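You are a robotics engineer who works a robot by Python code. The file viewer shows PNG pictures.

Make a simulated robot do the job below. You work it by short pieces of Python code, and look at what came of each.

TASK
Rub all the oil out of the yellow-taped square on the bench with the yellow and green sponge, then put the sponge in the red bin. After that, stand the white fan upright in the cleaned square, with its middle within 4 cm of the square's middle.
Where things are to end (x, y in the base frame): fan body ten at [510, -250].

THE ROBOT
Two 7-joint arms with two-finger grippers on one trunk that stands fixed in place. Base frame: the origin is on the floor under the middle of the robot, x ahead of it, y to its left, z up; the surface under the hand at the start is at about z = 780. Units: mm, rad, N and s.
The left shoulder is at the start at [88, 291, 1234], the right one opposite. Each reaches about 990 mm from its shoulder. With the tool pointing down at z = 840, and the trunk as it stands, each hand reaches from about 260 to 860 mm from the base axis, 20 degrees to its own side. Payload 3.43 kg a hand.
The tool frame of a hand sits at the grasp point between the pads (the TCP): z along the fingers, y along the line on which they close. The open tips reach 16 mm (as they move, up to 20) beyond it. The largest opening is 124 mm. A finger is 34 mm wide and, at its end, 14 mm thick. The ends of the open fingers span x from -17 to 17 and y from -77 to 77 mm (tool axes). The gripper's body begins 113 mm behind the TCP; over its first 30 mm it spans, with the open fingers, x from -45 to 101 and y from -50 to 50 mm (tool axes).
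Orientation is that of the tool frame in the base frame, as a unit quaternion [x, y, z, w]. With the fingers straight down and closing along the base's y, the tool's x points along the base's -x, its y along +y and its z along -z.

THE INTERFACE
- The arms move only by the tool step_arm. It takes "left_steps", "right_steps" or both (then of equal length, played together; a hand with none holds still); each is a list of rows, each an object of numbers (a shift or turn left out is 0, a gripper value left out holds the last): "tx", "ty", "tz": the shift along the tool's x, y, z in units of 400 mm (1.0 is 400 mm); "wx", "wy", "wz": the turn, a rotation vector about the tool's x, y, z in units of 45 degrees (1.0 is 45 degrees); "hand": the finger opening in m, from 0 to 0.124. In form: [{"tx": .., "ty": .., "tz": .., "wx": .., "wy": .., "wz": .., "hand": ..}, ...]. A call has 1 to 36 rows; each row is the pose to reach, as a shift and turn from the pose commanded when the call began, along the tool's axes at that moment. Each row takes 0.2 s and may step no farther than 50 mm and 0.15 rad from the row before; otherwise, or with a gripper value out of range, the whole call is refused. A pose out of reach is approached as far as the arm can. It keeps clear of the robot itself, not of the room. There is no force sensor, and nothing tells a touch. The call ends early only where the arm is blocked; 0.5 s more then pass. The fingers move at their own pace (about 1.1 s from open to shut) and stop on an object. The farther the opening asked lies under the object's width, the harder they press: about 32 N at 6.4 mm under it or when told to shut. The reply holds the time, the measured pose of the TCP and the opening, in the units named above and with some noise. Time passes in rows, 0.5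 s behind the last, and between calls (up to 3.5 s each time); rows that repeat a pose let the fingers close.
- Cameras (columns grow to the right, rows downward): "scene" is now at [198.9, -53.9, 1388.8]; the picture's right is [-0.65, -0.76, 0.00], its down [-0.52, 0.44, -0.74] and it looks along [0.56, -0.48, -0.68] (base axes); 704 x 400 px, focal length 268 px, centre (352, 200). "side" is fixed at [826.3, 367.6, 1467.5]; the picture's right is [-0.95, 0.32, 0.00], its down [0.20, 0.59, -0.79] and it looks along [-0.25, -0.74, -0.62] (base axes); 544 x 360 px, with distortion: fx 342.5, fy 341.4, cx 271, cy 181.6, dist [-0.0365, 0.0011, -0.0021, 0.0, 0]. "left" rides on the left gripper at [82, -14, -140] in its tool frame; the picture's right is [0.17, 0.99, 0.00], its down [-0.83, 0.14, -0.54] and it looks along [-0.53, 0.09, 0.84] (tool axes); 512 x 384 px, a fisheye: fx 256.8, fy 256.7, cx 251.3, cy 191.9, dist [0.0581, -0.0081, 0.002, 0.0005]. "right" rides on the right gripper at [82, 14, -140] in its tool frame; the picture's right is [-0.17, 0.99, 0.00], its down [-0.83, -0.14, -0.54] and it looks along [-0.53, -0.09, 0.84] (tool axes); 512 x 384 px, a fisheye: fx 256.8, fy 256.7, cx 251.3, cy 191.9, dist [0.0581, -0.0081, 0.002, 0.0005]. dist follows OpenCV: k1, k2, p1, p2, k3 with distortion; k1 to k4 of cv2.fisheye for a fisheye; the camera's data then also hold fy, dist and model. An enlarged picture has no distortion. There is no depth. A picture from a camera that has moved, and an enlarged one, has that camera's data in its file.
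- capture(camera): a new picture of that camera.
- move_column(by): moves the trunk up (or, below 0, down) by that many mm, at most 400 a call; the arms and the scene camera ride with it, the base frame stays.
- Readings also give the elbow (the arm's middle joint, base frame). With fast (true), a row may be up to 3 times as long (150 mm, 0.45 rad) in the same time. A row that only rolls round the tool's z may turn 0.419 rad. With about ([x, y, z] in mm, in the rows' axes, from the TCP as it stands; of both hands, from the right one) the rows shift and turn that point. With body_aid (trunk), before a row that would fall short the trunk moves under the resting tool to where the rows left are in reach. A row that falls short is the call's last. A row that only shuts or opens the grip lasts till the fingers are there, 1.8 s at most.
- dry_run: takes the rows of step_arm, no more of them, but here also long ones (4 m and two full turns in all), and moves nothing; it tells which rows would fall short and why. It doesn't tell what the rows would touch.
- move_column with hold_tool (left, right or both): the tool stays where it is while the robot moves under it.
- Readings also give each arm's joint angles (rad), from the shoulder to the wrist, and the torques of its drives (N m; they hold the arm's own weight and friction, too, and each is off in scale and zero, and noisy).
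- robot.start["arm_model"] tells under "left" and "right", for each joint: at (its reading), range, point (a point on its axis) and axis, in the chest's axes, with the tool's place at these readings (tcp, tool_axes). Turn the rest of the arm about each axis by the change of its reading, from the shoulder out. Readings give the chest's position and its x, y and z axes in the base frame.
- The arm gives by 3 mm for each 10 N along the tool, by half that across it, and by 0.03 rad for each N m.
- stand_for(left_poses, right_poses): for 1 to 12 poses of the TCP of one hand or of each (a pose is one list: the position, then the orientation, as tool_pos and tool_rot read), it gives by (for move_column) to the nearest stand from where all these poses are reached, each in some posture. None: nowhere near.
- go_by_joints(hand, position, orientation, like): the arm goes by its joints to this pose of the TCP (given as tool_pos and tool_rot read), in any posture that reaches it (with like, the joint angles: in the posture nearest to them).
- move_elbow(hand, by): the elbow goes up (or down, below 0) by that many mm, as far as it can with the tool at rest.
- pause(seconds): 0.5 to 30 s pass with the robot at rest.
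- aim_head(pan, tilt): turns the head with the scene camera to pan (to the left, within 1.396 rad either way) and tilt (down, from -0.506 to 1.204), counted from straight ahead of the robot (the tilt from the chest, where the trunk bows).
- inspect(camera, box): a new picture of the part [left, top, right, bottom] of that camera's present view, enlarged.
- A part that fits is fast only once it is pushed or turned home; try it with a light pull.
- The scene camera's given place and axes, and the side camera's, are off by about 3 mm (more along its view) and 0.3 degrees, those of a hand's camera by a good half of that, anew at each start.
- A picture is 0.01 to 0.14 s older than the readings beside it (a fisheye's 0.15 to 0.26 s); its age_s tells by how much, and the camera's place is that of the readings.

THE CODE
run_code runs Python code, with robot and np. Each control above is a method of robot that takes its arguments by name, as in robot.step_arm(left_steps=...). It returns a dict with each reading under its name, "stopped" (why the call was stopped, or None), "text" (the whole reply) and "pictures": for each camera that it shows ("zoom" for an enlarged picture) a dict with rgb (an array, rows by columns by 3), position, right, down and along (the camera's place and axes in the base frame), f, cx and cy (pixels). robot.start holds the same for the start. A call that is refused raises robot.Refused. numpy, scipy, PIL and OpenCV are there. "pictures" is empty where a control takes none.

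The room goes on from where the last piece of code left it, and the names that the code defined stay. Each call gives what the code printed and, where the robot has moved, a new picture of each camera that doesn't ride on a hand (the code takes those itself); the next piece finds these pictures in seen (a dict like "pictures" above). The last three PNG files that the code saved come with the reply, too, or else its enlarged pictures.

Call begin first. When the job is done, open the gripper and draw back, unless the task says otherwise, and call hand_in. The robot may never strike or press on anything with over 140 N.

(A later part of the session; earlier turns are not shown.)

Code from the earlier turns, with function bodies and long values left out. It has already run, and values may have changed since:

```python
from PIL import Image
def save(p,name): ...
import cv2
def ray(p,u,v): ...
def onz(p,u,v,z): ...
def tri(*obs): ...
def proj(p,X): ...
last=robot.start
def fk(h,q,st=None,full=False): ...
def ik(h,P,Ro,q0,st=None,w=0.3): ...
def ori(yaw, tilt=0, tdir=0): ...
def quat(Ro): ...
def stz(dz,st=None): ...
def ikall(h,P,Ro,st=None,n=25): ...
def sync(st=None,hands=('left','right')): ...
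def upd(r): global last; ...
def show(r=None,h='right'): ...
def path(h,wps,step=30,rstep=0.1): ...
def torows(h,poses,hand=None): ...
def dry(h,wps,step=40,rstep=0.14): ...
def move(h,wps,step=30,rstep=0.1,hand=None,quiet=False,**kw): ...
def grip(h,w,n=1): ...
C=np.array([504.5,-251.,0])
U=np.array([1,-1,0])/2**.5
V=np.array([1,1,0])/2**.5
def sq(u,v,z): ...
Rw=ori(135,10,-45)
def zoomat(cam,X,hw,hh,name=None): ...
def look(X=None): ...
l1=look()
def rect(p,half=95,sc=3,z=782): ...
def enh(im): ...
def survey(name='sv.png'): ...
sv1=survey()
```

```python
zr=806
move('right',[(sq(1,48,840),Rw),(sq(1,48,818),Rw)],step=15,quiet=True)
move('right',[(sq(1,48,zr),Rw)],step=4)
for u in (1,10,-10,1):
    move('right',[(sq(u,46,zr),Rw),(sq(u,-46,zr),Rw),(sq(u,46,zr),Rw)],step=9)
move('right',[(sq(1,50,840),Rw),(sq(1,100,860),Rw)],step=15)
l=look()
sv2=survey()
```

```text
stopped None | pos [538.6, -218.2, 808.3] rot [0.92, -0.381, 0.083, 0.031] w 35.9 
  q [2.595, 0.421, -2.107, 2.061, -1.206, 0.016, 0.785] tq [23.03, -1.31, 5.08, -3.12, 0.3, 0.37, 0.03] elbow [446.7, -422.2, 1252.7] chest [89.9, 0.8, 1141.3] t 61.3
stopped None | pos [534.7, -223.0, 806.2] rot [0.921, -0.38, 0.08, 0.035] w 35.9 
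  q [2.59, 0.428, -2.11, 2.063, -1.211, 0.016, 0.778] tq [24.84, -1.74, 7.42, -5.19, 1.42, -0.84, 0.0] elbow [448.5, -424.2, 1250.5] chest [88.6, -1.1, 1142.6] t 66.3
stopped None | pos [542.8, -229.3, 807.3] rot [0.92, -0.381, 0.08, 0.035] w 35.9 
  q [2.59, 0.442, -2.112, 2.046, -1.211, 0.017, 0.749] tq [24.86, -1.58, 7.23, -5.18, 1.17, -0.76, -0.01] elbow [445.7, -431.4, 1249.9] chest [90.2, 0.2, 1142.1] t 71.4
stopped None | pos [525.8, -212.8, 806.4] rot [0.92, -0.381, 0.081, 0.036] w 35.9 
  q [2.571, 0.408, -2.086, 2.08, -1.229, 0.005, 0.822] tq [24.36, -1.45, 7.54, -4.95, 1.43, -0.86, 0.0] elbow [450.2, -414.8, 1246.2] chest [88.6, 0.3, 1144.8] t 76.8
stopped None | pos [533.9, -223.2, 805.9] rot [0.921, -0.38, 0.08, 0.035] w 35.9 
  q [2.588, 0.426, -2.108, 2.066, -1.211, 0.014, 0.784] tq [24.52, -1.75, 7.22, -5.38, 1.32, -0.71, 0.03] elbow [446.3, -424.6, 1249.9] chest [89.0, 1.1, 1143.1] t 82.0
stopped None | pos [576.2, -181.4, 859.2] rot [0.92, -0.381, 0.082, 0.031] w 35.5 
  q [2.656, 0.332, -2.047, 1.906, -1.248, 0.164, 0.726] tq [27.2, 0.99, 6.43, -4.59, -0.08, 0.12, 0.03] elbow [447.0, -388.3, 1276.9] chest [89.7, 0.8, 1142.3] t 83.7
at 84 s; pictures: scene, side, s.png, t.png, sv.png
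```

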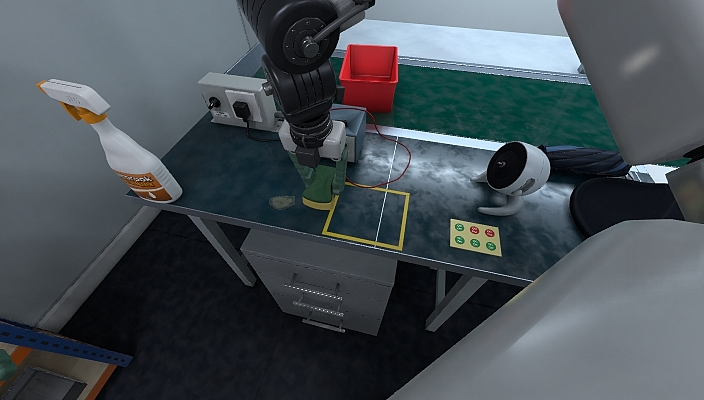

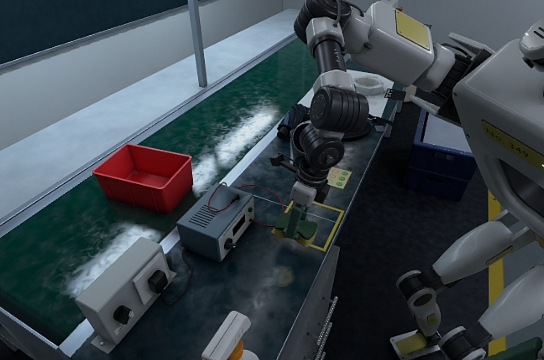

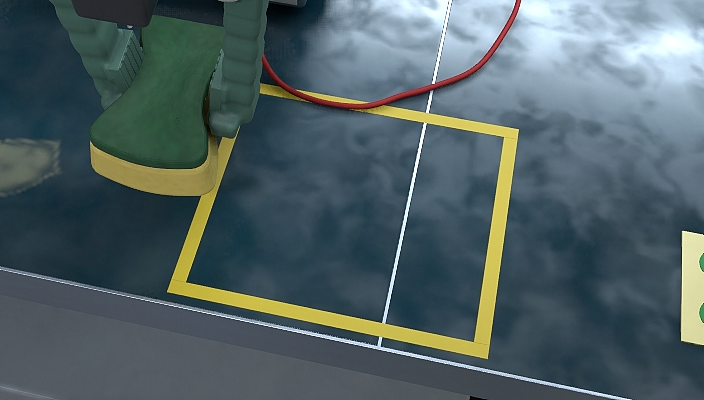

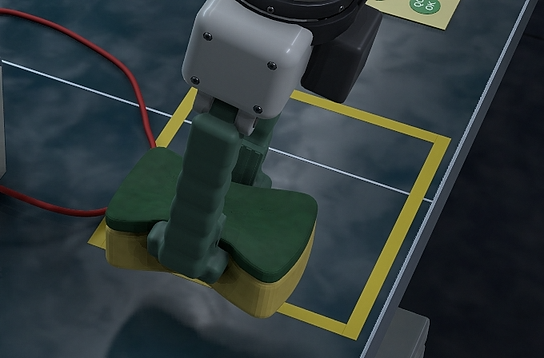

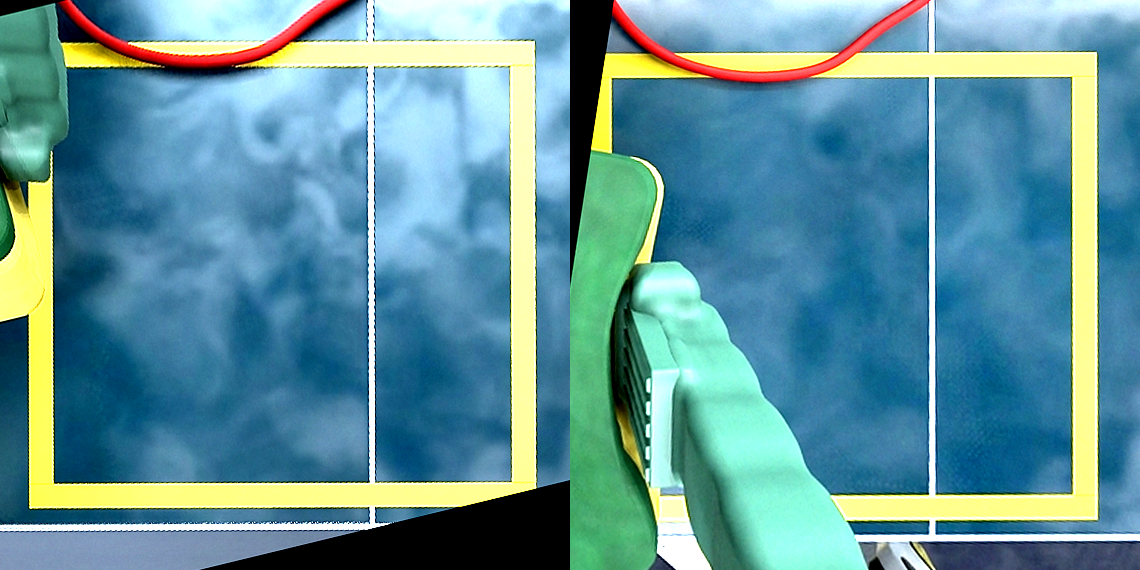

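```python
move('right',[(sq(-25,50,840),Rw),(sq(-25,50,818),Rw)],step=15,quiet=True)
move('right',[(sq(-25,50,zr),Rw)],step=4,quiet=True)
for u in (-25,-8,12,1):
    move('right',[(sq(u,50,zr),Rw),(sq(u,-52,zr),Rw),(sq(u,50,zr),Rw)],step=9)
move('right',[(sq(1,50,840),Rw),(sq(1,100,860),Rw)],step=15)
sv3=survey()
def diff(a,b):
    A=rect(a).astype(np.float32).mean(2);B=rect(b).astype(np.float32).mean(2)
    w=np.eye(2,3,dtype=np.float32)
    _,w=cv2.findTransformECC(A,B,w,cv2.MOTION_AFFINE)
    B=cv2.warpAffine(B,w,A.shape[::-1],flags=cv2.INTER_LINEAR+cv2.WARP_INVERSE_MAP)
    return np.clip(128+10*cv2.GaussianBlur(A-B,(0,0),1.5),0,255).astype(np.uint8)
Image.fromarray(np.hstack([diff(sv1[0],sv3[0]),diff(sv2[0],sv3[0])])).save('df.png')
```

```text
stopped None | pos [520.2, -201.0, 806.7] rot [0.921, -0.38, 0.081, 0.035] w 36.0 
  q [2.576, 0.38, -2.073, 2.096, -1.232, 0.012, 0.862] tq [24.42, -0.97, 7.26, -5.32, 1.28, -0.9, 0.03] elbow [454.9, -407.6, 1245.8] chest [89.6, -0.3, 1142.1] t 91.6
stopped None | pos [531.9, -214.2, 806.0] rot [0.921, -0.38, 0.081, 0.036] w 36.0 
  q [2.581, 0.405, -2.096, 2.068, -1.22, 0.014, 0.808] tq [24.04, -1.84, 7.28, -6.0, 1.62, -1.12, -0.06] elbow [451.5, -417.5, 1248.7] chest [89.2, -0.4, 1142.6] t 97.2
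stopped None | pos [546.4, -227.9, 807.3] rot [0.921, -0.38, 0.081, 0.034] w 36.0 
  q [2.592, 0.433, -2.117, 2.03, -1.204, 0.023, 0.74] tq [24.82, -1.32, 7.09, -5.59, 1.16, -0.62, -0.03] elbow [448.6, -426.6, 1248.8] chest [89.7, -0.3, 1142.3] t 103.1
stopped None | pos [539.3, -218.2, 806.6] rot [0.921, -0.38, 0.081, 0.035] w 36.0 
  q [2.583, 0.417, -2.098, 2.051, -1.22, 0.017, 0.78] tq [25.07, -1.51, 7.27, -5.17, 1.3, -0.61, 0.07] elbow [452.1, -422.5, 1247.6] chest [89.5, -0.2, 1142.6] t 108.7
stopped None | pos [574.3, -181.6, 859.2] rot [0.921, -0.381, 0.081, 0.032] w 35.4 
  q [2.655, 0.333, -2.042, 1.908, -1.255, 0.164, 0.724] tq [26.92, 0.66, 6.34, -4.84, -0.02, 0.13, -0.02] elbow [449.1, -392.2, 1277.0] chest [90.1, 0.3, 1141.3] t 110.5
at 111 s; pictures: scene, side, sv.png, df.png
```

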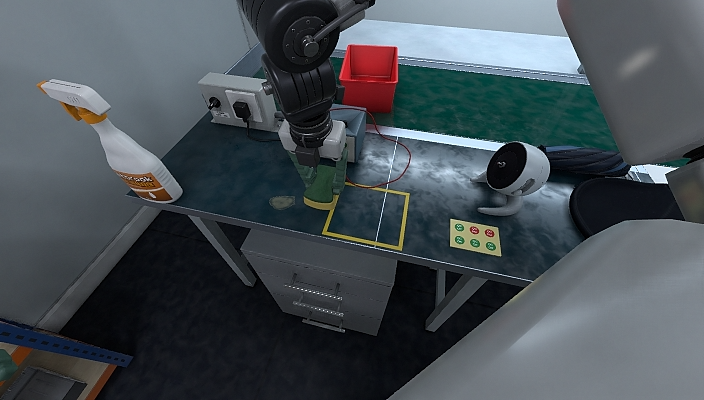

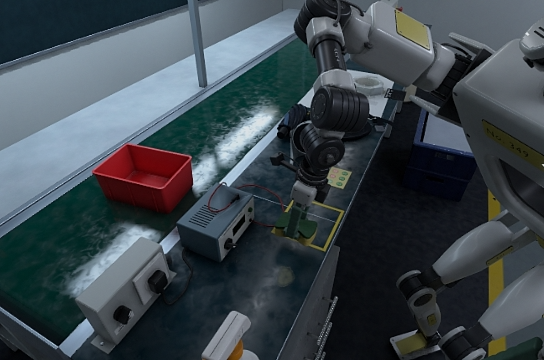

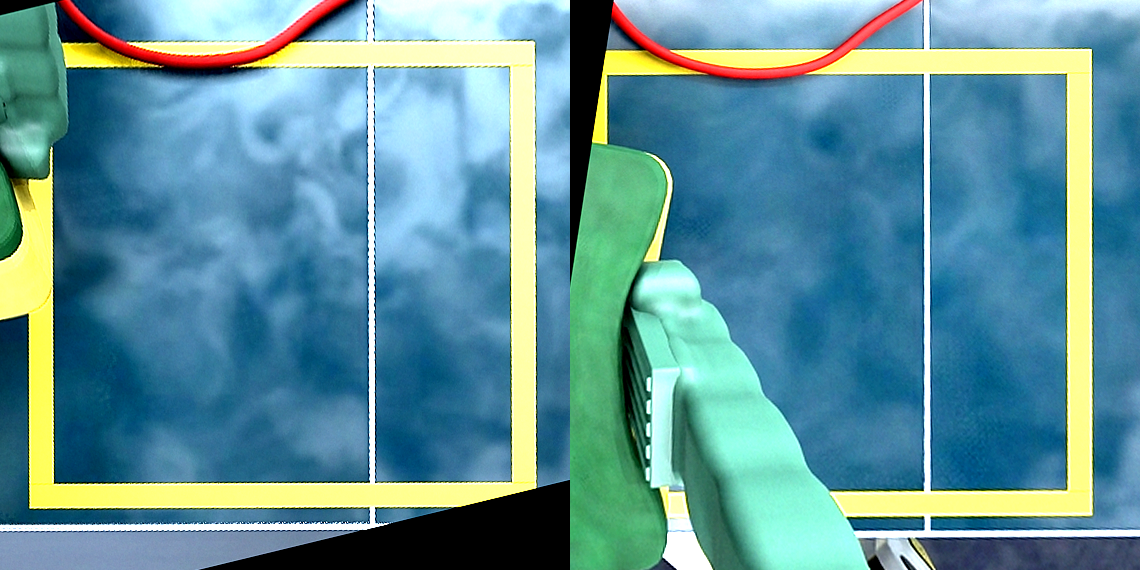

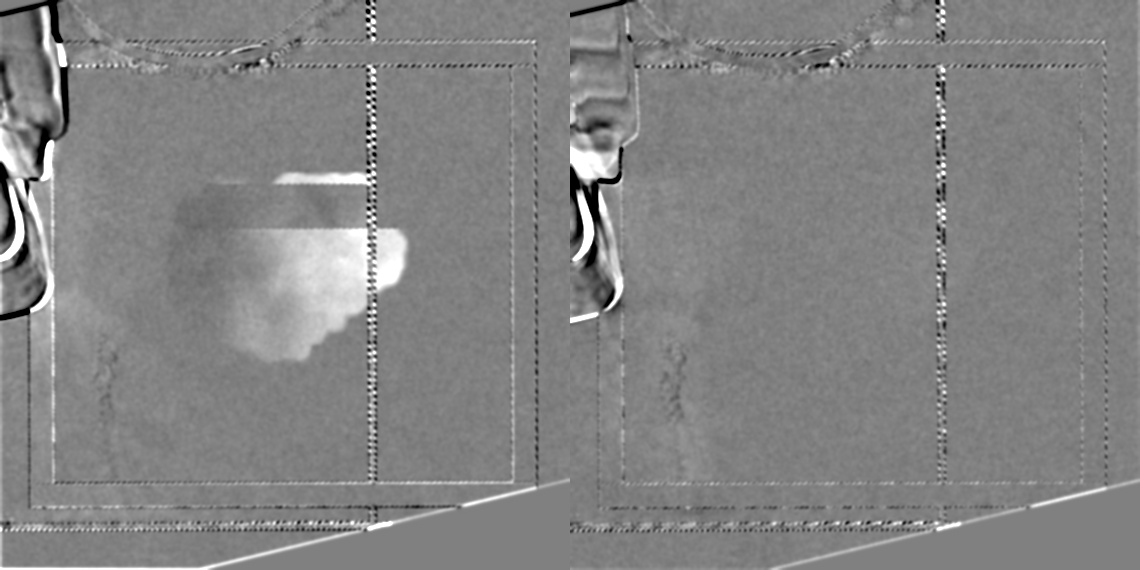

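```python
hp=robot.capture(camera='right')['pictures']['right']; sp=robot.capture(camera='side')['pictures']['side']
print('knee',tri((hp,316,291),(sp,412,282)))
print('handle',tri((seen['scene'],338,292),(sp,334,298)))
B0=np.array([825.,-459,0]); BU=np.array([np.cos(np.radians(-36.5)),np.sin(np.radians(-36.5)),0]); BV=np.array([-BU[1],BU[0],0])
def bn(a,b,z): return B0+BU*a+BV*b+[0,0,z]
for a in (80,95):
  for tl in (15,20,25,30):
    P=bn(a,10,828); Ro=ori(143.5,tl,-36.5)
    print(a,tl,P,robot.stand_for(right_poses=[P.tolist()+quat(Ro)])['text'])
```

```text
knee (array([309. , -24. , 685.8]), [18.1, 18.1])
handle (array([ 458.6, -133.5,  555.7]), [5.7, 5.7])
80 15 [ 895.26 -498.55  828.  ] by: None
80 20 [ 895.26 -498.55  828.  ] by: -200.0
80 25 [ 895.26 -498.55  828.  ] by: -200.0
80 30 [ 895.26 -498.55  828.  ] by: -200.0
95 15 [ 907.31 -507.47  828.  ] by: None
95 20 [ 907.31 -507.47  828.  ] by: None
95 25 [ 907.31 -507.47  828.  ] by: -200.0
95 30 [ 907.31 -507.47  828.  ] by: -200.0
at 111 s; pictures: scene, side
```

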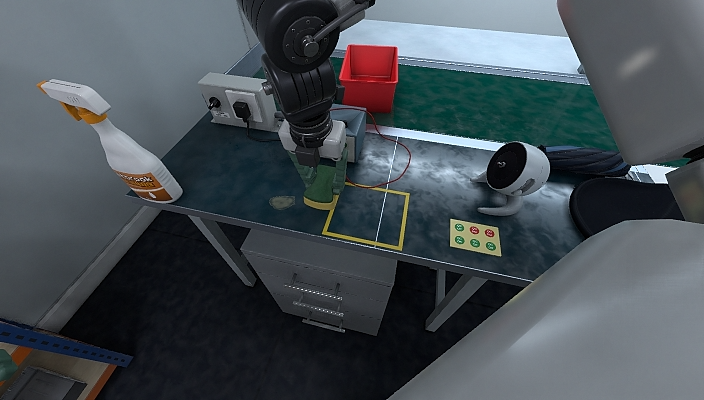

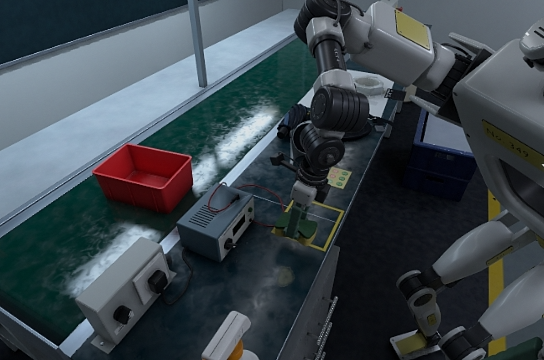

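```python
k1=robot.inspect(camera='side',box=[310,210,544,360])['pictures']['zoom']; save(k1,'k1.png')
k2=robot.inspect(camera='right',box=[270,190,470,384])['pictures']['zoom']; save(k2,'k2.png')
for y in (-90,-120,-150):
    o,d=ray(sp,412,282); print(o+d*(y-o[1])/d[1])
```

```text
[207.94 -90.   571.  ]
[ 167.4  -120.    512.23]
[ 126.86 -150.    453.45]
at 111 s; pictures: k1.png, k2.png
```

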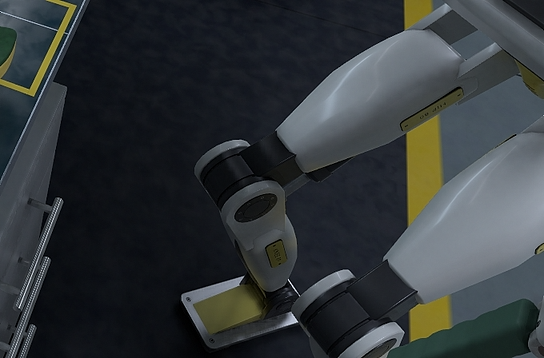

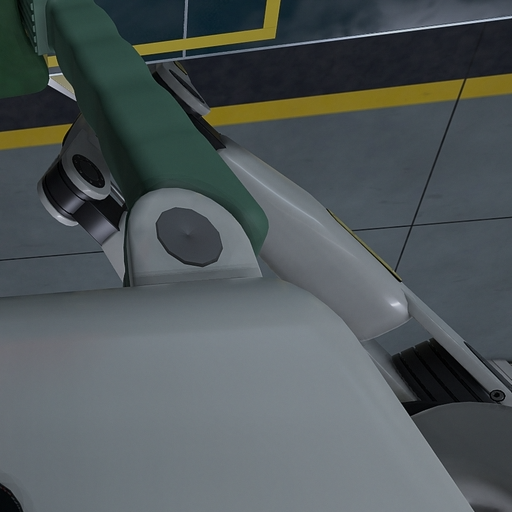

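```python
def chest(pos,pitch):
    c,s=np.cos(np.radians(pitch)),np.sin(np.radians(pitch))
    return {'chest position':np.array(pos,float),'chest axes':[[c,0,-s],[0,1,0],[s,0,c]]}
print(np.degrees(np.arcsin(last['chest axes'][2][0])))
q=np.array(last['right_joint angles'])
for st,P,Ro in [(last,[620,-300,980],ori(140,20,-40)),(last,[760,-410,975],ori(143.5,28,-36.5)),(chest([102,0,1060],41),[760,-410,975],ori(143.5,28,-36.5)),(chest([114,0,965],45.5),[760,-410,975],ori(143.5,28,-36.5)),(chest([114,0,965],45.5),bn(60,10,960),ori(143.5,28,-36.5)),(chest([114,0,965],45.5),bn(85,10,825),ori(143.5,24,-36.5))]:
    q,e=ik('right',np.array(P),Ro,q,st); pts=fk('right',q,st,True)[2]; print(q,round(e,1),pts[1],pts[3],pts[5])
dry('right',[([600,-230,960],ori(138,15,-42)),([760,-410,975],ori(143.5,28,-36.5))])
```

```text
36.5482841773516
[ 2.91  0.52 -2.1   1.9  -1.38  0.2   0.38] 0.0 [ 106.14 -290.7  1129.45] [ 383.03 -456.38 1341.53] [ 555.79 -246.16 1210.21]
[ 2.83  0.51 -2.3   1.44 -1.2   0.09 -0.09] 0.0 [ 106.14 -290.7  1129.45] [ 401.61 -457.12 1314.11] [ 667.52 -341.6  1191.31]
[ 2.92  0.56 -2.06  1.36 -1.42  0.06 -0.23] 11.5 [ 117.09 -291.   1046.88] [ 400.97 -472.57 1235.41] [ 668.69 -347.8  1183.84]
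[ 2.92  0.81 -1.67  1.48 -1.42 -0.12 -0.36] 81.1 [ 128.02 -291.    950.73] [ 376.39 -546.3  1099.85] [ 634.69 -397.39 1131.66]
[ 2.88  0.18 -2.52  0.35 -1.31  0.61 -0.77] 14.2 [ 128.02 -291.    950.73] [ 472.63 -342.58 1117.12] [ 766.76 -416.44 1166.65]
[ 2.68  0.22 -2.52  0.32 -1.16  0.62 -0.68] 11.3 [ 128.02 -291.    950.73] [ 496.98 -355.5  1044.59] [ 802.57 -440.72 1042.98]
every row is in reach
at 111 s; pictures: scene, side
```

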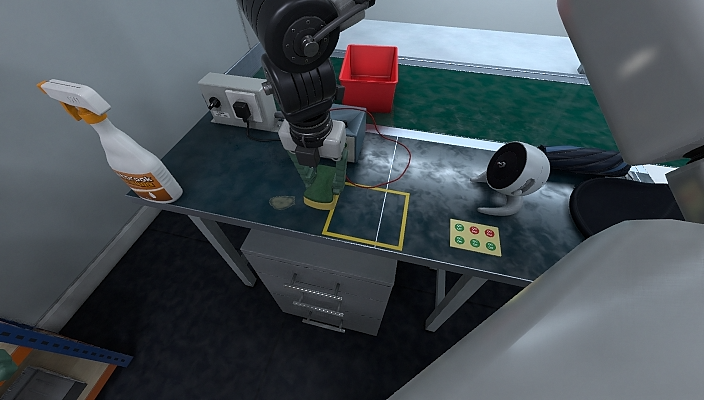

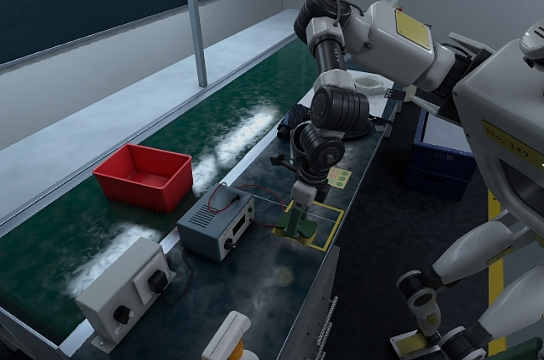

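```python
Rb=ori(143.5,30,-33)
move('right',[(sq(1,100,930),Rw),([620,-240,975],ori(138,18,-42)),([760,-410,980],Rb)],step=25)
upd(robot.aim_head(pan=-0.45,tilt=0.6))
hp=robot.capture(camera='right')['pictures']['right']; save(hp,'h.png')
for a in (40,60,80):
    print(a); dry('right',[(bn(a,10,965),Rb)])
```

```text
stopped None | pos [759.6, -408.8, 978.9] rot [0.916, -0.305, 0.253, 0.067] w 35.4 
  q [2.793, 0.578, -2.183, 1.489, -1.257, -0.021, -0.089] tq [29.6, -3.38, 6.11, -7.15, 0.37, -0.32, -0.01] elbow [400.7, -479.5, 1297.2] chest [90.8, 0.1, 1141.8] t 114.3
40
every row is in reach
60
every row is in reach
80
every row is in reach
at 116 s; pictures: scene, side, h.png
```

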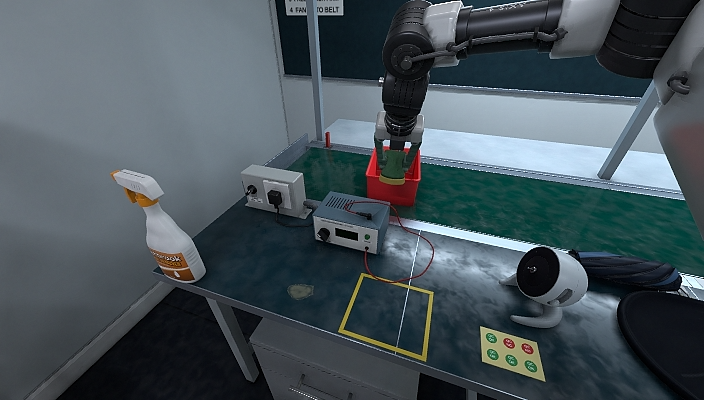

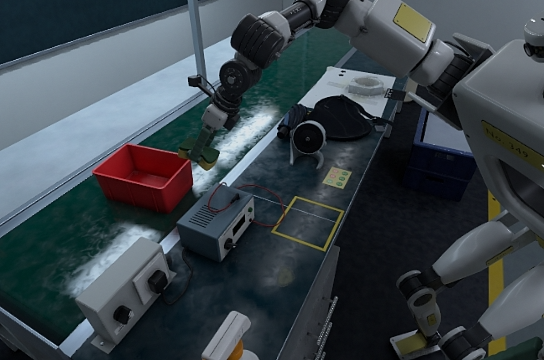

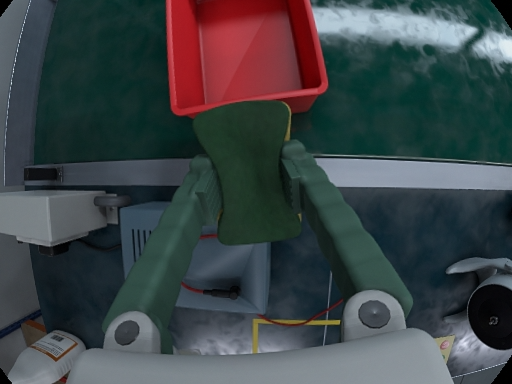

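```python
a=zoomat('scene',sq(0,0,782),88,50,'s.png'); b=zoomat('side',sq(0,0,782),54,36,'t.png')
Image.fromarray(np.hstack([enh(rect(a)),enh(rect(b))])).save('sv.png')
print(onz(hp,172,112,889),onz(hp,328,89,889))
```

```text
[ 879.7  -394.52  889.  ] [ 779.22 -523.41  889.  ]
at 116 s; pictures: s.png, t.png, sv.png
```

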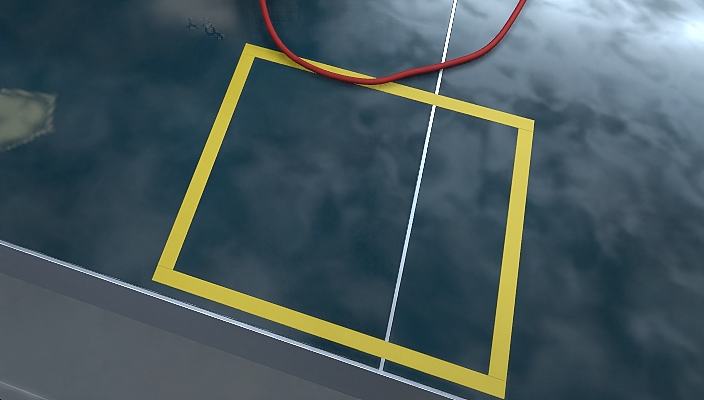

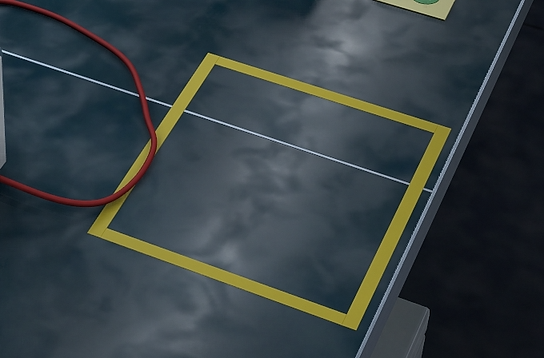

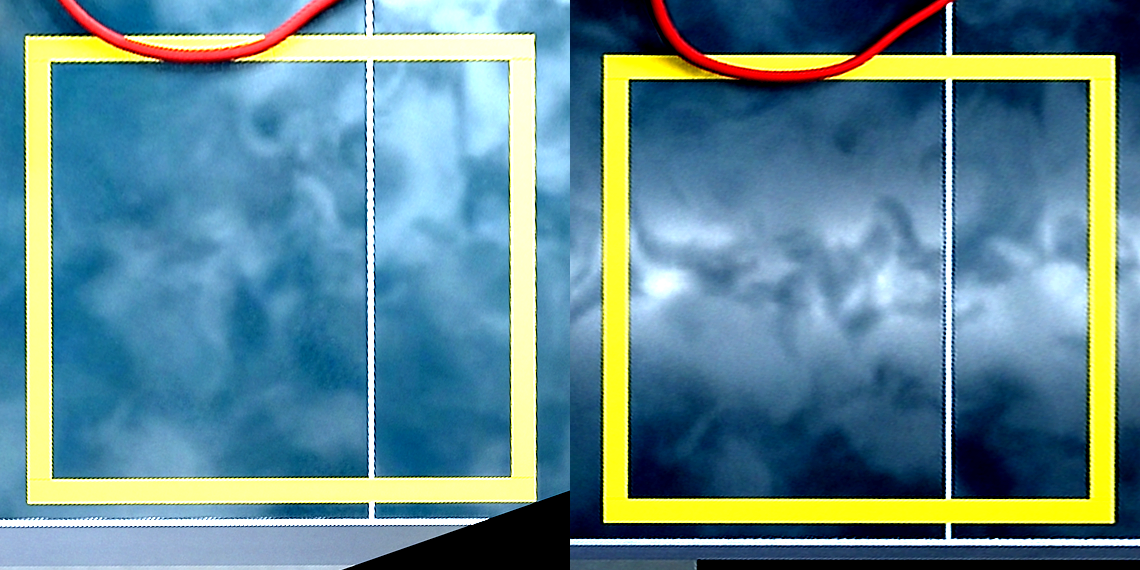

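```python
move('right',[(bn(55,10,965),Rb)],step=20)
r=upd(robot.move_column(by=-90,hold_tool='right')); show(); sync()
for a in (80,90):
    print(a); dry('right',[(bn(a,10,945),Rb),(bn(a,10,834),Rb)],step=20)
```

```text
stopped None | pos [873.5, -486.7, 963.8] rot [0.917, -0.304, 0.251, 0.065] w 35.4 
  q [2.559, 0.382, -2.227, 0.696, -1.134, 0.192, -0.555] tq [35.52, -1.62, 3.72, -8.33, 0.71, -0.12, -0.03] elbow [456.8, -411.5, 1236.1] chest [91.0, -0.1, 1141.8] t 117.4
stopped None | pos [872.2, -488.4, 965.7] rot [0.916, -0.305, 0.254, 0.065] w 35.4 
  q [2.772, 0.386, -2.182, 0.696, -1.288, 0.209, -0.634] tq [32.88, -3.13, 3.4, -7.44, 0.87, -0.15, -0.03] elbow [461.2, -411.7, 1193.2] chest [114.0, 0.9, 1050.8] t 119.3
80
every row is in reach
90
every row is in reach
at 119 s; pictures: scene, side
```

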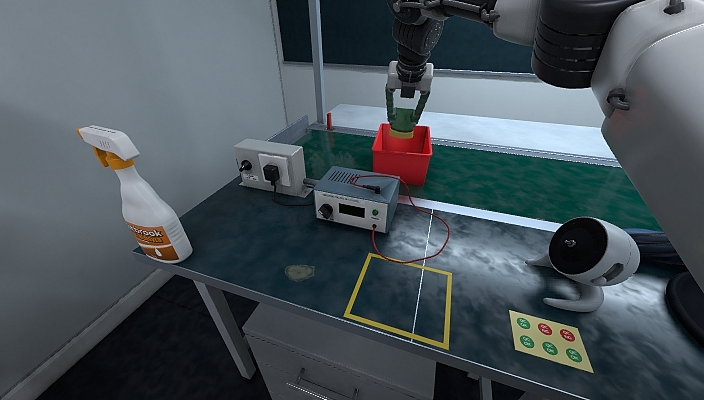

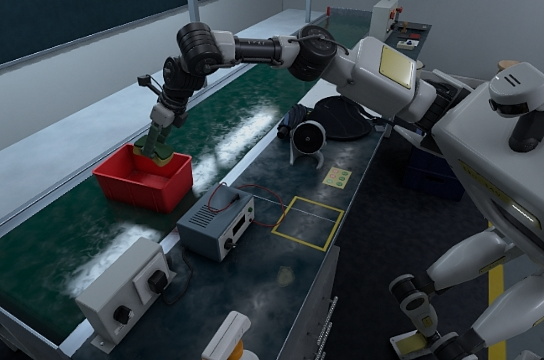

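```python
move('right',[(bn(90,5,945),Rb),(bn(90,5,865),Rb)],step=12)
l=look(bn(60,0,880))
```

```text
stopped None | pos [902.1, -505.8, 862.6] rot [0.919, -0.3, 0.247, 0.067] w 35.4 
  q [2.573, 0.365, -2.14, 0.529, -1.171, 0.178, -0.71] tq [35.64, -2.33, 2.68, -7.4, 0.77, -0.14, 0.0] elbow [488.0, -404.1, 1117.5] chest [115.5, 0.8, 1047.5] t 122.0
at 122 s; pictures: scene, side, h.png, s.png, t.png
```

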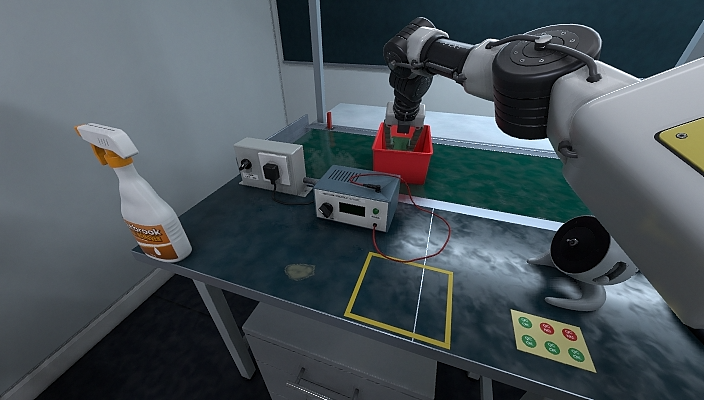

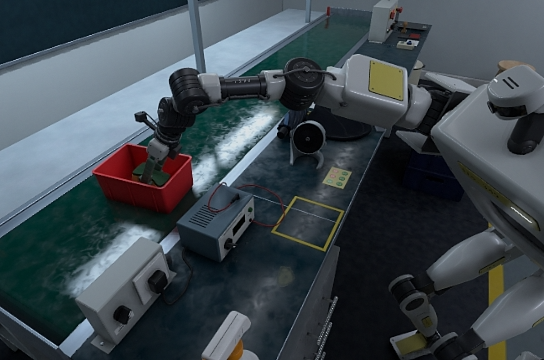

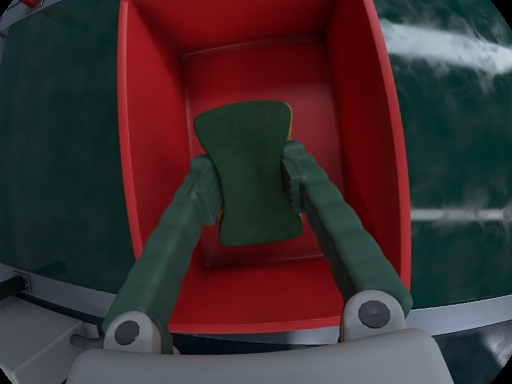

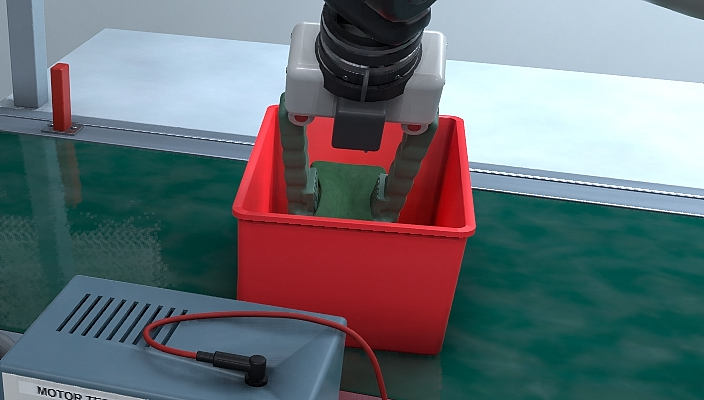

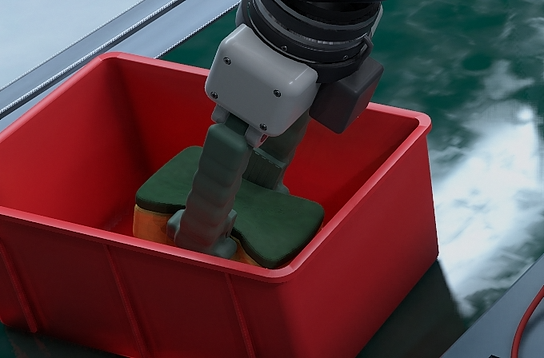

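```python
X,_=tri((l[1],336,149),(l[2],340,133)); print(X,_,(X-B0)@BU)
move('right',[(bn(91,2,836),Rb)],step=6)
zoomat('side',bn(60,0,880),54,36,'t0.png')
grip('right',0.055); grip('right',0.078); grip('right',0.078,2)
p=robot.capture(camera='right')['pictures']['right']; save(p,'h.png')
zoomat('side',bn(60,0,880),54,36,'t.png');
```

```text
[ 830.2 -441.2  941.7] [0.2, 0.2] -6.4077899289643145
stopped None | pos [900.2, -509.8, 834.9] rot [0.919, -0.3, 0.247, 0.067] w 35.4 
  q [2.543, 0.407, -2.112, 0.6, -1.138, 0.12, -0.677] tq [36.42, -1.59, 3.76, -6.85, 0.85, -0.19, -0.01] elbow [487.8, -417.3, 1109.3] chest [115.4, 0.5, 1047.5] t 123.3
stopped None | pos [900.1, -509.9, 835.1] rot [0.919, -0.3, 0.247, 0.067] w 55.5 
  q [2.543, 0.407, -2.112, 0.6, -1.138, 0.122, -0.677] tq [35.12, -2.1, 3.48, -7.09, 0.75, -0.07, -0.02] elbow [487.8, -417.3, 1109.3] chest [115.2, 0.6, 1047.6] t 123.9
stopped None | pos [900.1, -509.8, 835.2] rot [0.919, -0.3, 0.248, 0.067] w 77.7 
  q [2.543, 0.405, -2.112, 0.6, -1.138, 0.122, -0.677] tq [35.28, -1.62, 3.12, -6.94, 0.73, -0.11, 0.0] elbow [487.8, -417.3, 1109.3] chest [115.2, 0.6, 1047.6] t 124.5
stopped None | pos [900.1, -509.9, 835.2] rot [0.919, -0.3, 0.248, 0.067] w 77.7 
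  q [2.543, 0.407, -2.112, 0.6, -1.138, 0.122, -0.677] tq [35.49, -1.78, 3.29, -7.3, 0.78, -0.05, -0.02] elbow [487.8, -417.3, 1109.3] chest [115.2, 0.6, 1047.6] t 125.0
at 125 s; pictures: scene, side, t0.png, h.png, t.png
```

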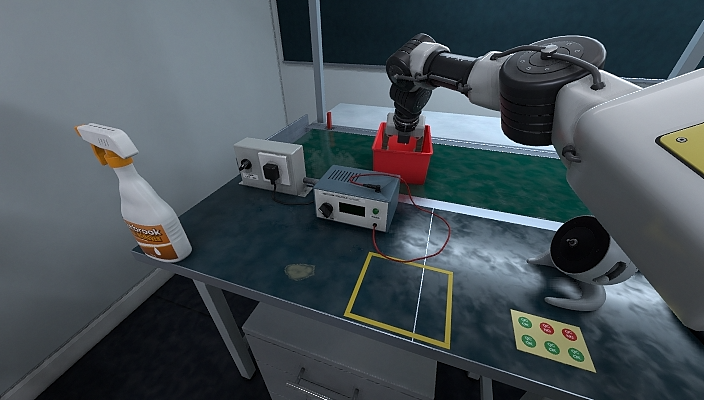

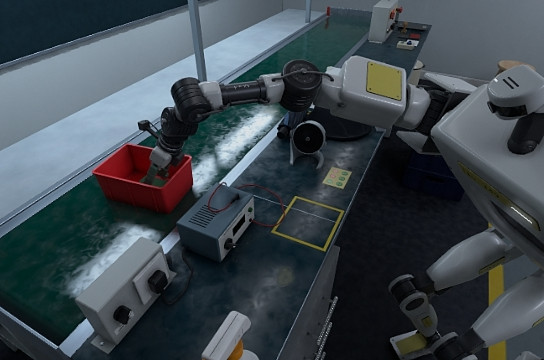

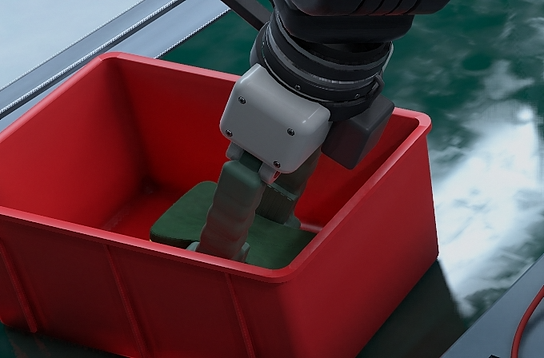

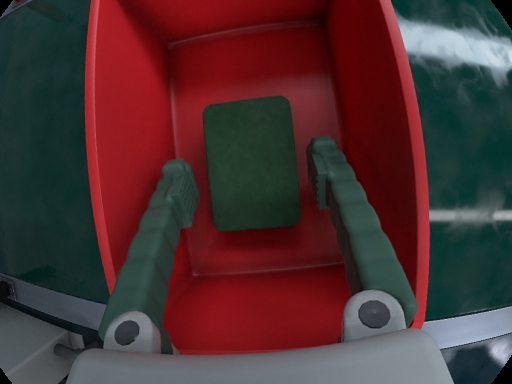

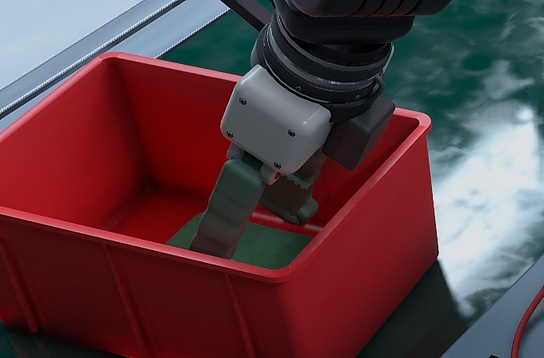

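```python
move('right',[(bn(85,3,880),Rb),(bn(70,8,945),Rb),(bn(45,10,965),Rb)],step=15)
p=robot.capture(camera='right')['pictures']['right']; save(p,'h.png')
r=upd(robot.move_column(by=220)); show(); sync()
```

```text
stopped None | pos [867.7, -477.8, 963.0] rot [0.919, -0.3, 0.248, 0.067] w 77.7 
  q [2.759, 0.401, -2.065, 0.703, -1.356, 0.119, -0.668] tq [32.68, -3.44, 3.71, -6.74, 0.72, -0.03, -0.12] elbow [461.9, -413.2, 1185.4] chest [115.1, 0.5, 1047.6] t 127.7
stopped None | pos [860.6, -477.1, 1230.6] rot [0.91, -0.303, 0.276, 0.056] w 77.7 
  q [2.564, 0.166, -2.58, 0.34, -1.169, 0.653, -0.634] tq [35.69, -1.51, 0.16, -11.0, 0.74, -0.07, 0.02] elbow [441.7, -336.8, 1397.5] chest [68.7, -1.0, 1259.7] t 131.2
at 131 s; pictures: scene, side, h.png
```

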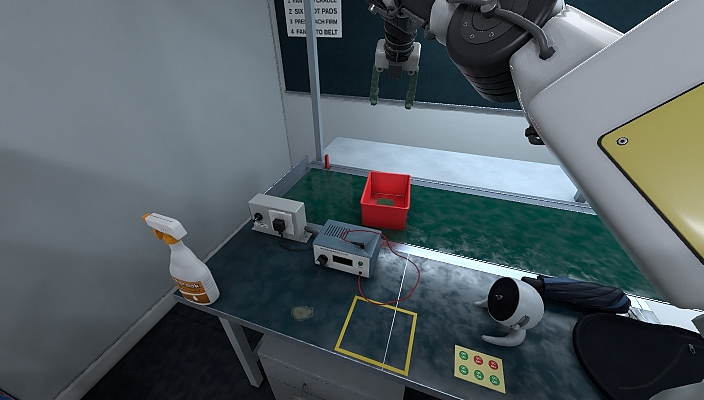

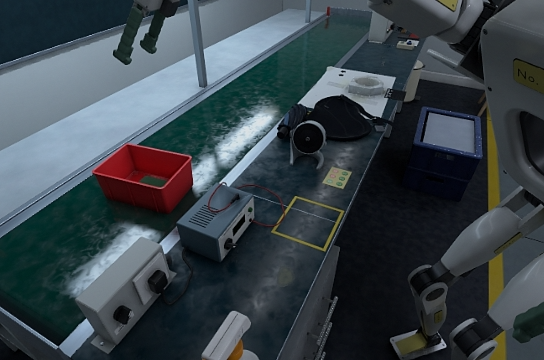

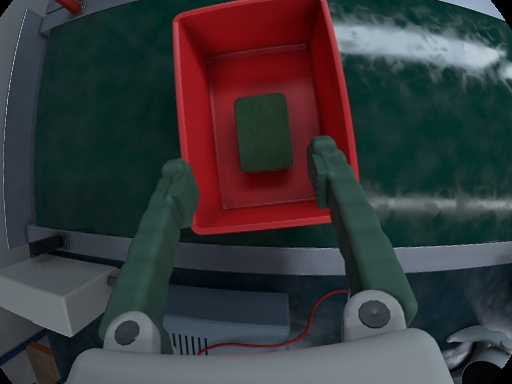

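```python
upd(robot.aim_head(pan=-0.95,tilt=0.85))
dry('right',[([700,-480,1150],ori(143,12,-35)),([430,-520,1040],ori(143))])
```

```text
right hand would fall short: row 11, 12, 13 (row 11: joint 1, 5 at its end (1 is at the shoulder); short by 17.0 mm and 0.017 rad; another posture of the arm reaches the last pose; with body_aid the robot looks for a place from which the rows are in reach)
at 133 s; pictures: scene, side
```

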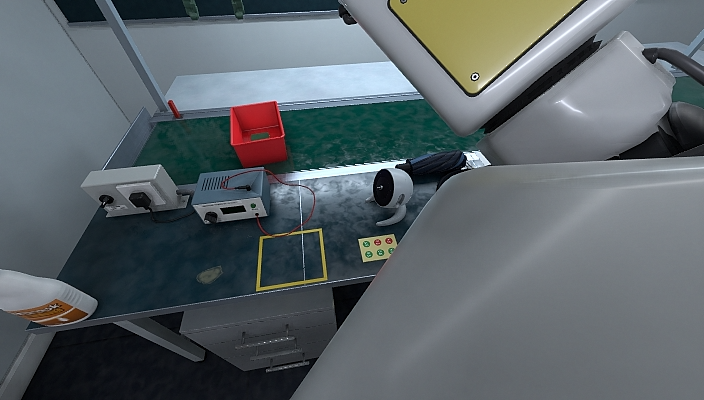

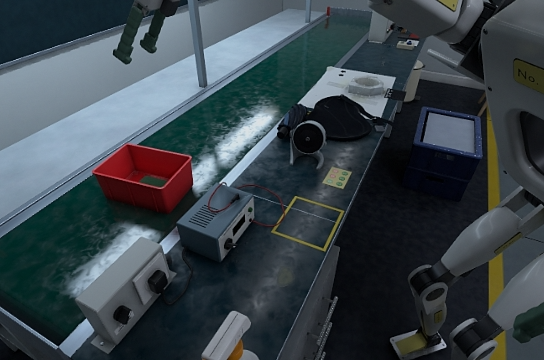

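```python
upd(robot.aim_head(pan=-0.75,tilt=0.85))
for nm,st in [('now',last),('+90',chest([48,0,1345],26.5))]:
    q=np.array([2.6,0.8,-2.1,1.9,-1.2,0.1,0.5])
    for P,Ro in [([385,-540,1020],ori(143)),([385,-540,960],ori(143)),([385,-540,880],ori(143)),([385,-540,880],ori(53)),([505,-251,880],ori(143)),([505,-251,960],ori(143))]:
        q,e=ik('right',np.array(P),Ro,q,st); print(nm,P,q,round(e,1))
```

```text
now [385, -540, 1020] [ 2.92  1.14 -2.5   2.   -1.42  0.28 -0.22] 71.1
now [385, -540, 960] [ 2.92  1.31 -2.5   2.08 -1.42  0.12 -0.24] 32.4
now [385, -540, 880] [ 2.82  1.45 -2.52  2.1  -1.33 -0.05 -0.32] 0.0
now [385, -540, 880] [ 2.8   1.45 -2.49  2.1  -1.34 -0.05  1.25] 0.0
now [505, -251, 880] [ 2.44  0.55 -2.23  2.01 -1.03  0.07  0.45] 0.0
now [505, -251, 960] [ 2.6   0.58 -2.17  2.06 -1.11  0.23  0.48] 0.0
+90 [385, -540, 1020] [ 2.88  1.39 -2.52  2.08 -1.42  0.07 -0.3 ] 1.8
+90 [385, -540, 960] [ 2.69  1.38 -2.52  2.04 -1.26 -0.03 -0.32] 0.0
+90 [385, -540, 880] [ 2.42  1.31 -2.52  1.95 -1.   -0.11 -0.36] 0.0
+90 [385, -540, 880] [ 2.35  1.33 -2.42  1.95 -1.03 -0.12  1.2 ] 0.0
+90 [505, -251, 880] [ 2.2   0.49 -2.3   1.83 -0.91 -0.01  0.36] 0.0
+90 [505, -251, 960] [ 2.36  0.53 -2.25  1.93 -1.    0.1   0.41] 0.0
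at 134 s; pictures: scene, side
```

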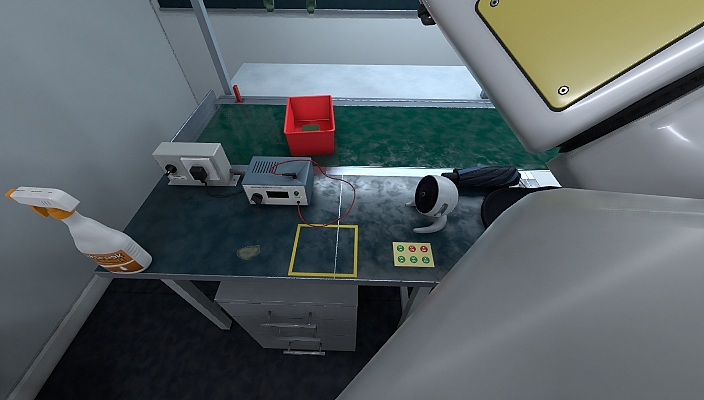

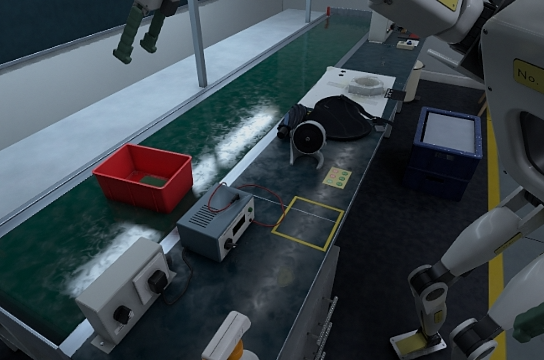

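```python
move('right',[([720,-460,1140],ori(143,12,-35)),([600,-430,1050],ori(143))],step=30,hand=0.124)
r=upd(robot.move_column(by=130)); show(); sync()
dry('right',[([430,-500,1020],ori(143)),([385,-540,1000],ori(143)),([385,-540,880],ori(143))])
```

```text
stopped None | pos [599.8, -430.9, 1049.5] rot [0.948, -0.319, 0.002, -0.001] w 124.3 
  q [2.683, 0.773, -2.19, 1.56, -1.384, 0.407, -0.225] tq [25.55, -6.53, 6.74, -5.91, 0.1, 0.33, -0.06] elbow [341.0, -541.8, 1400.6] chest [68.0, -0.1, 1263.8] t 136.5
stopped None | pos [601.3, -429.1, 1177.1] rot [0.948, -0.319, 0.001, 0.0] w 124.3 
  q [2.34, 0.703, -2.077, 1.347, -1.456, 0.379, -0.346] tq [28.87, -3.96, 6.82, -5.24, 0.06, 0.3, -0.03] elbow [328.3, -518.5, 1511.8] chest [27.6, 0.5, 1395.3] t 138.7
every row is in reach
at 139 s; pictures: scene, side
```

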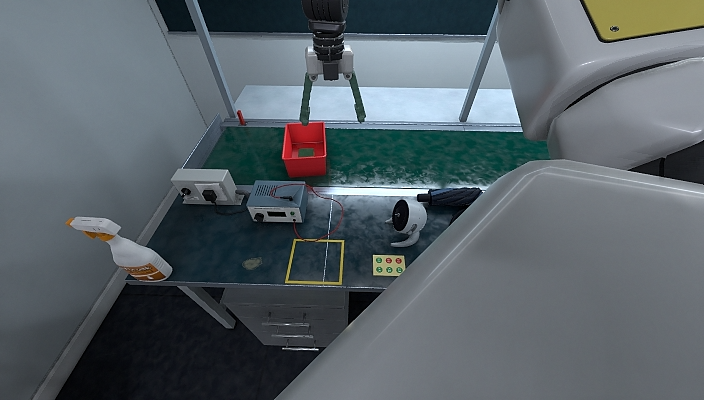

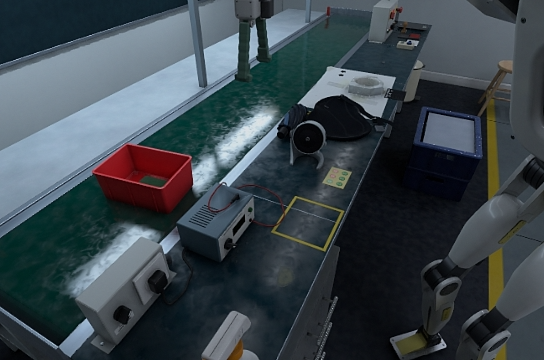

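```python
FC=np.array([382,-540,868.])
move('right',[([430,-520,1030],ori(143)),([420,-565,1000],ori(143))],step=25)
v1=zoomat('right',FC,85,85,'v1.png')
move('right',[([375,-560,1000],ori(53))],step=25,rstep=0.14)
v2=zoomat('right',FC,85,85,'v2.png')
move('right',[([385,-540,1005],ori(143)),([395,-525,1000],ori(233))],step=25,rstep=0.14)
v3=zoomat('right',FC,85,85,'v3.png')
```

```text
stopped None | pos [419.6, -565.3, 1001.5] rot [0.948, -0.319, 0.002, -0.001] w 124.3 
  q [2.295, 1.29, -2.309, 1.817, -1.21, 0.024, -0.435] tq [17.71, -7.45, 7.32, -2.32, 0.08, 0.21, -0.01] elbow [173.4, -657.6, 1420.0] chest [26.6, 1.9, 1394.8] t 142.0
stopped None | pos [375.3, -560.5, 1002.2] rot [-0.446, 0.895, -0.002, 0.002] w 124.3 
  q [2.149, 1.421, -2.119, 1.939, -1.3, -0.063, 1.147] tq [13.9, -5.25, 7.2, -1.58, 0.16, 0.41, -0.06] elbow [129.2, -663.8, 1401.3] chest [24.3, 0.3, 1399.9] t 144.7
stopped None | pos [396.0, -525.6, 1000.0] rot [0.894, 0.448, 0.001, 0.001] w 124.3 
  q [2.171, 1.3, -2.197, 1.946, -1.236, -0.044, -1.885] tq [16.24, -5.17, 7.3, -1.64, 0.19, 0.33, -0.05] elbow [168.4, -654.3, 1415.2] chest [23.4, -0.3, 1400.8] t 149.9
at 150 s; pictures: scene, side, v1.png, v2.png, v3.png
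```

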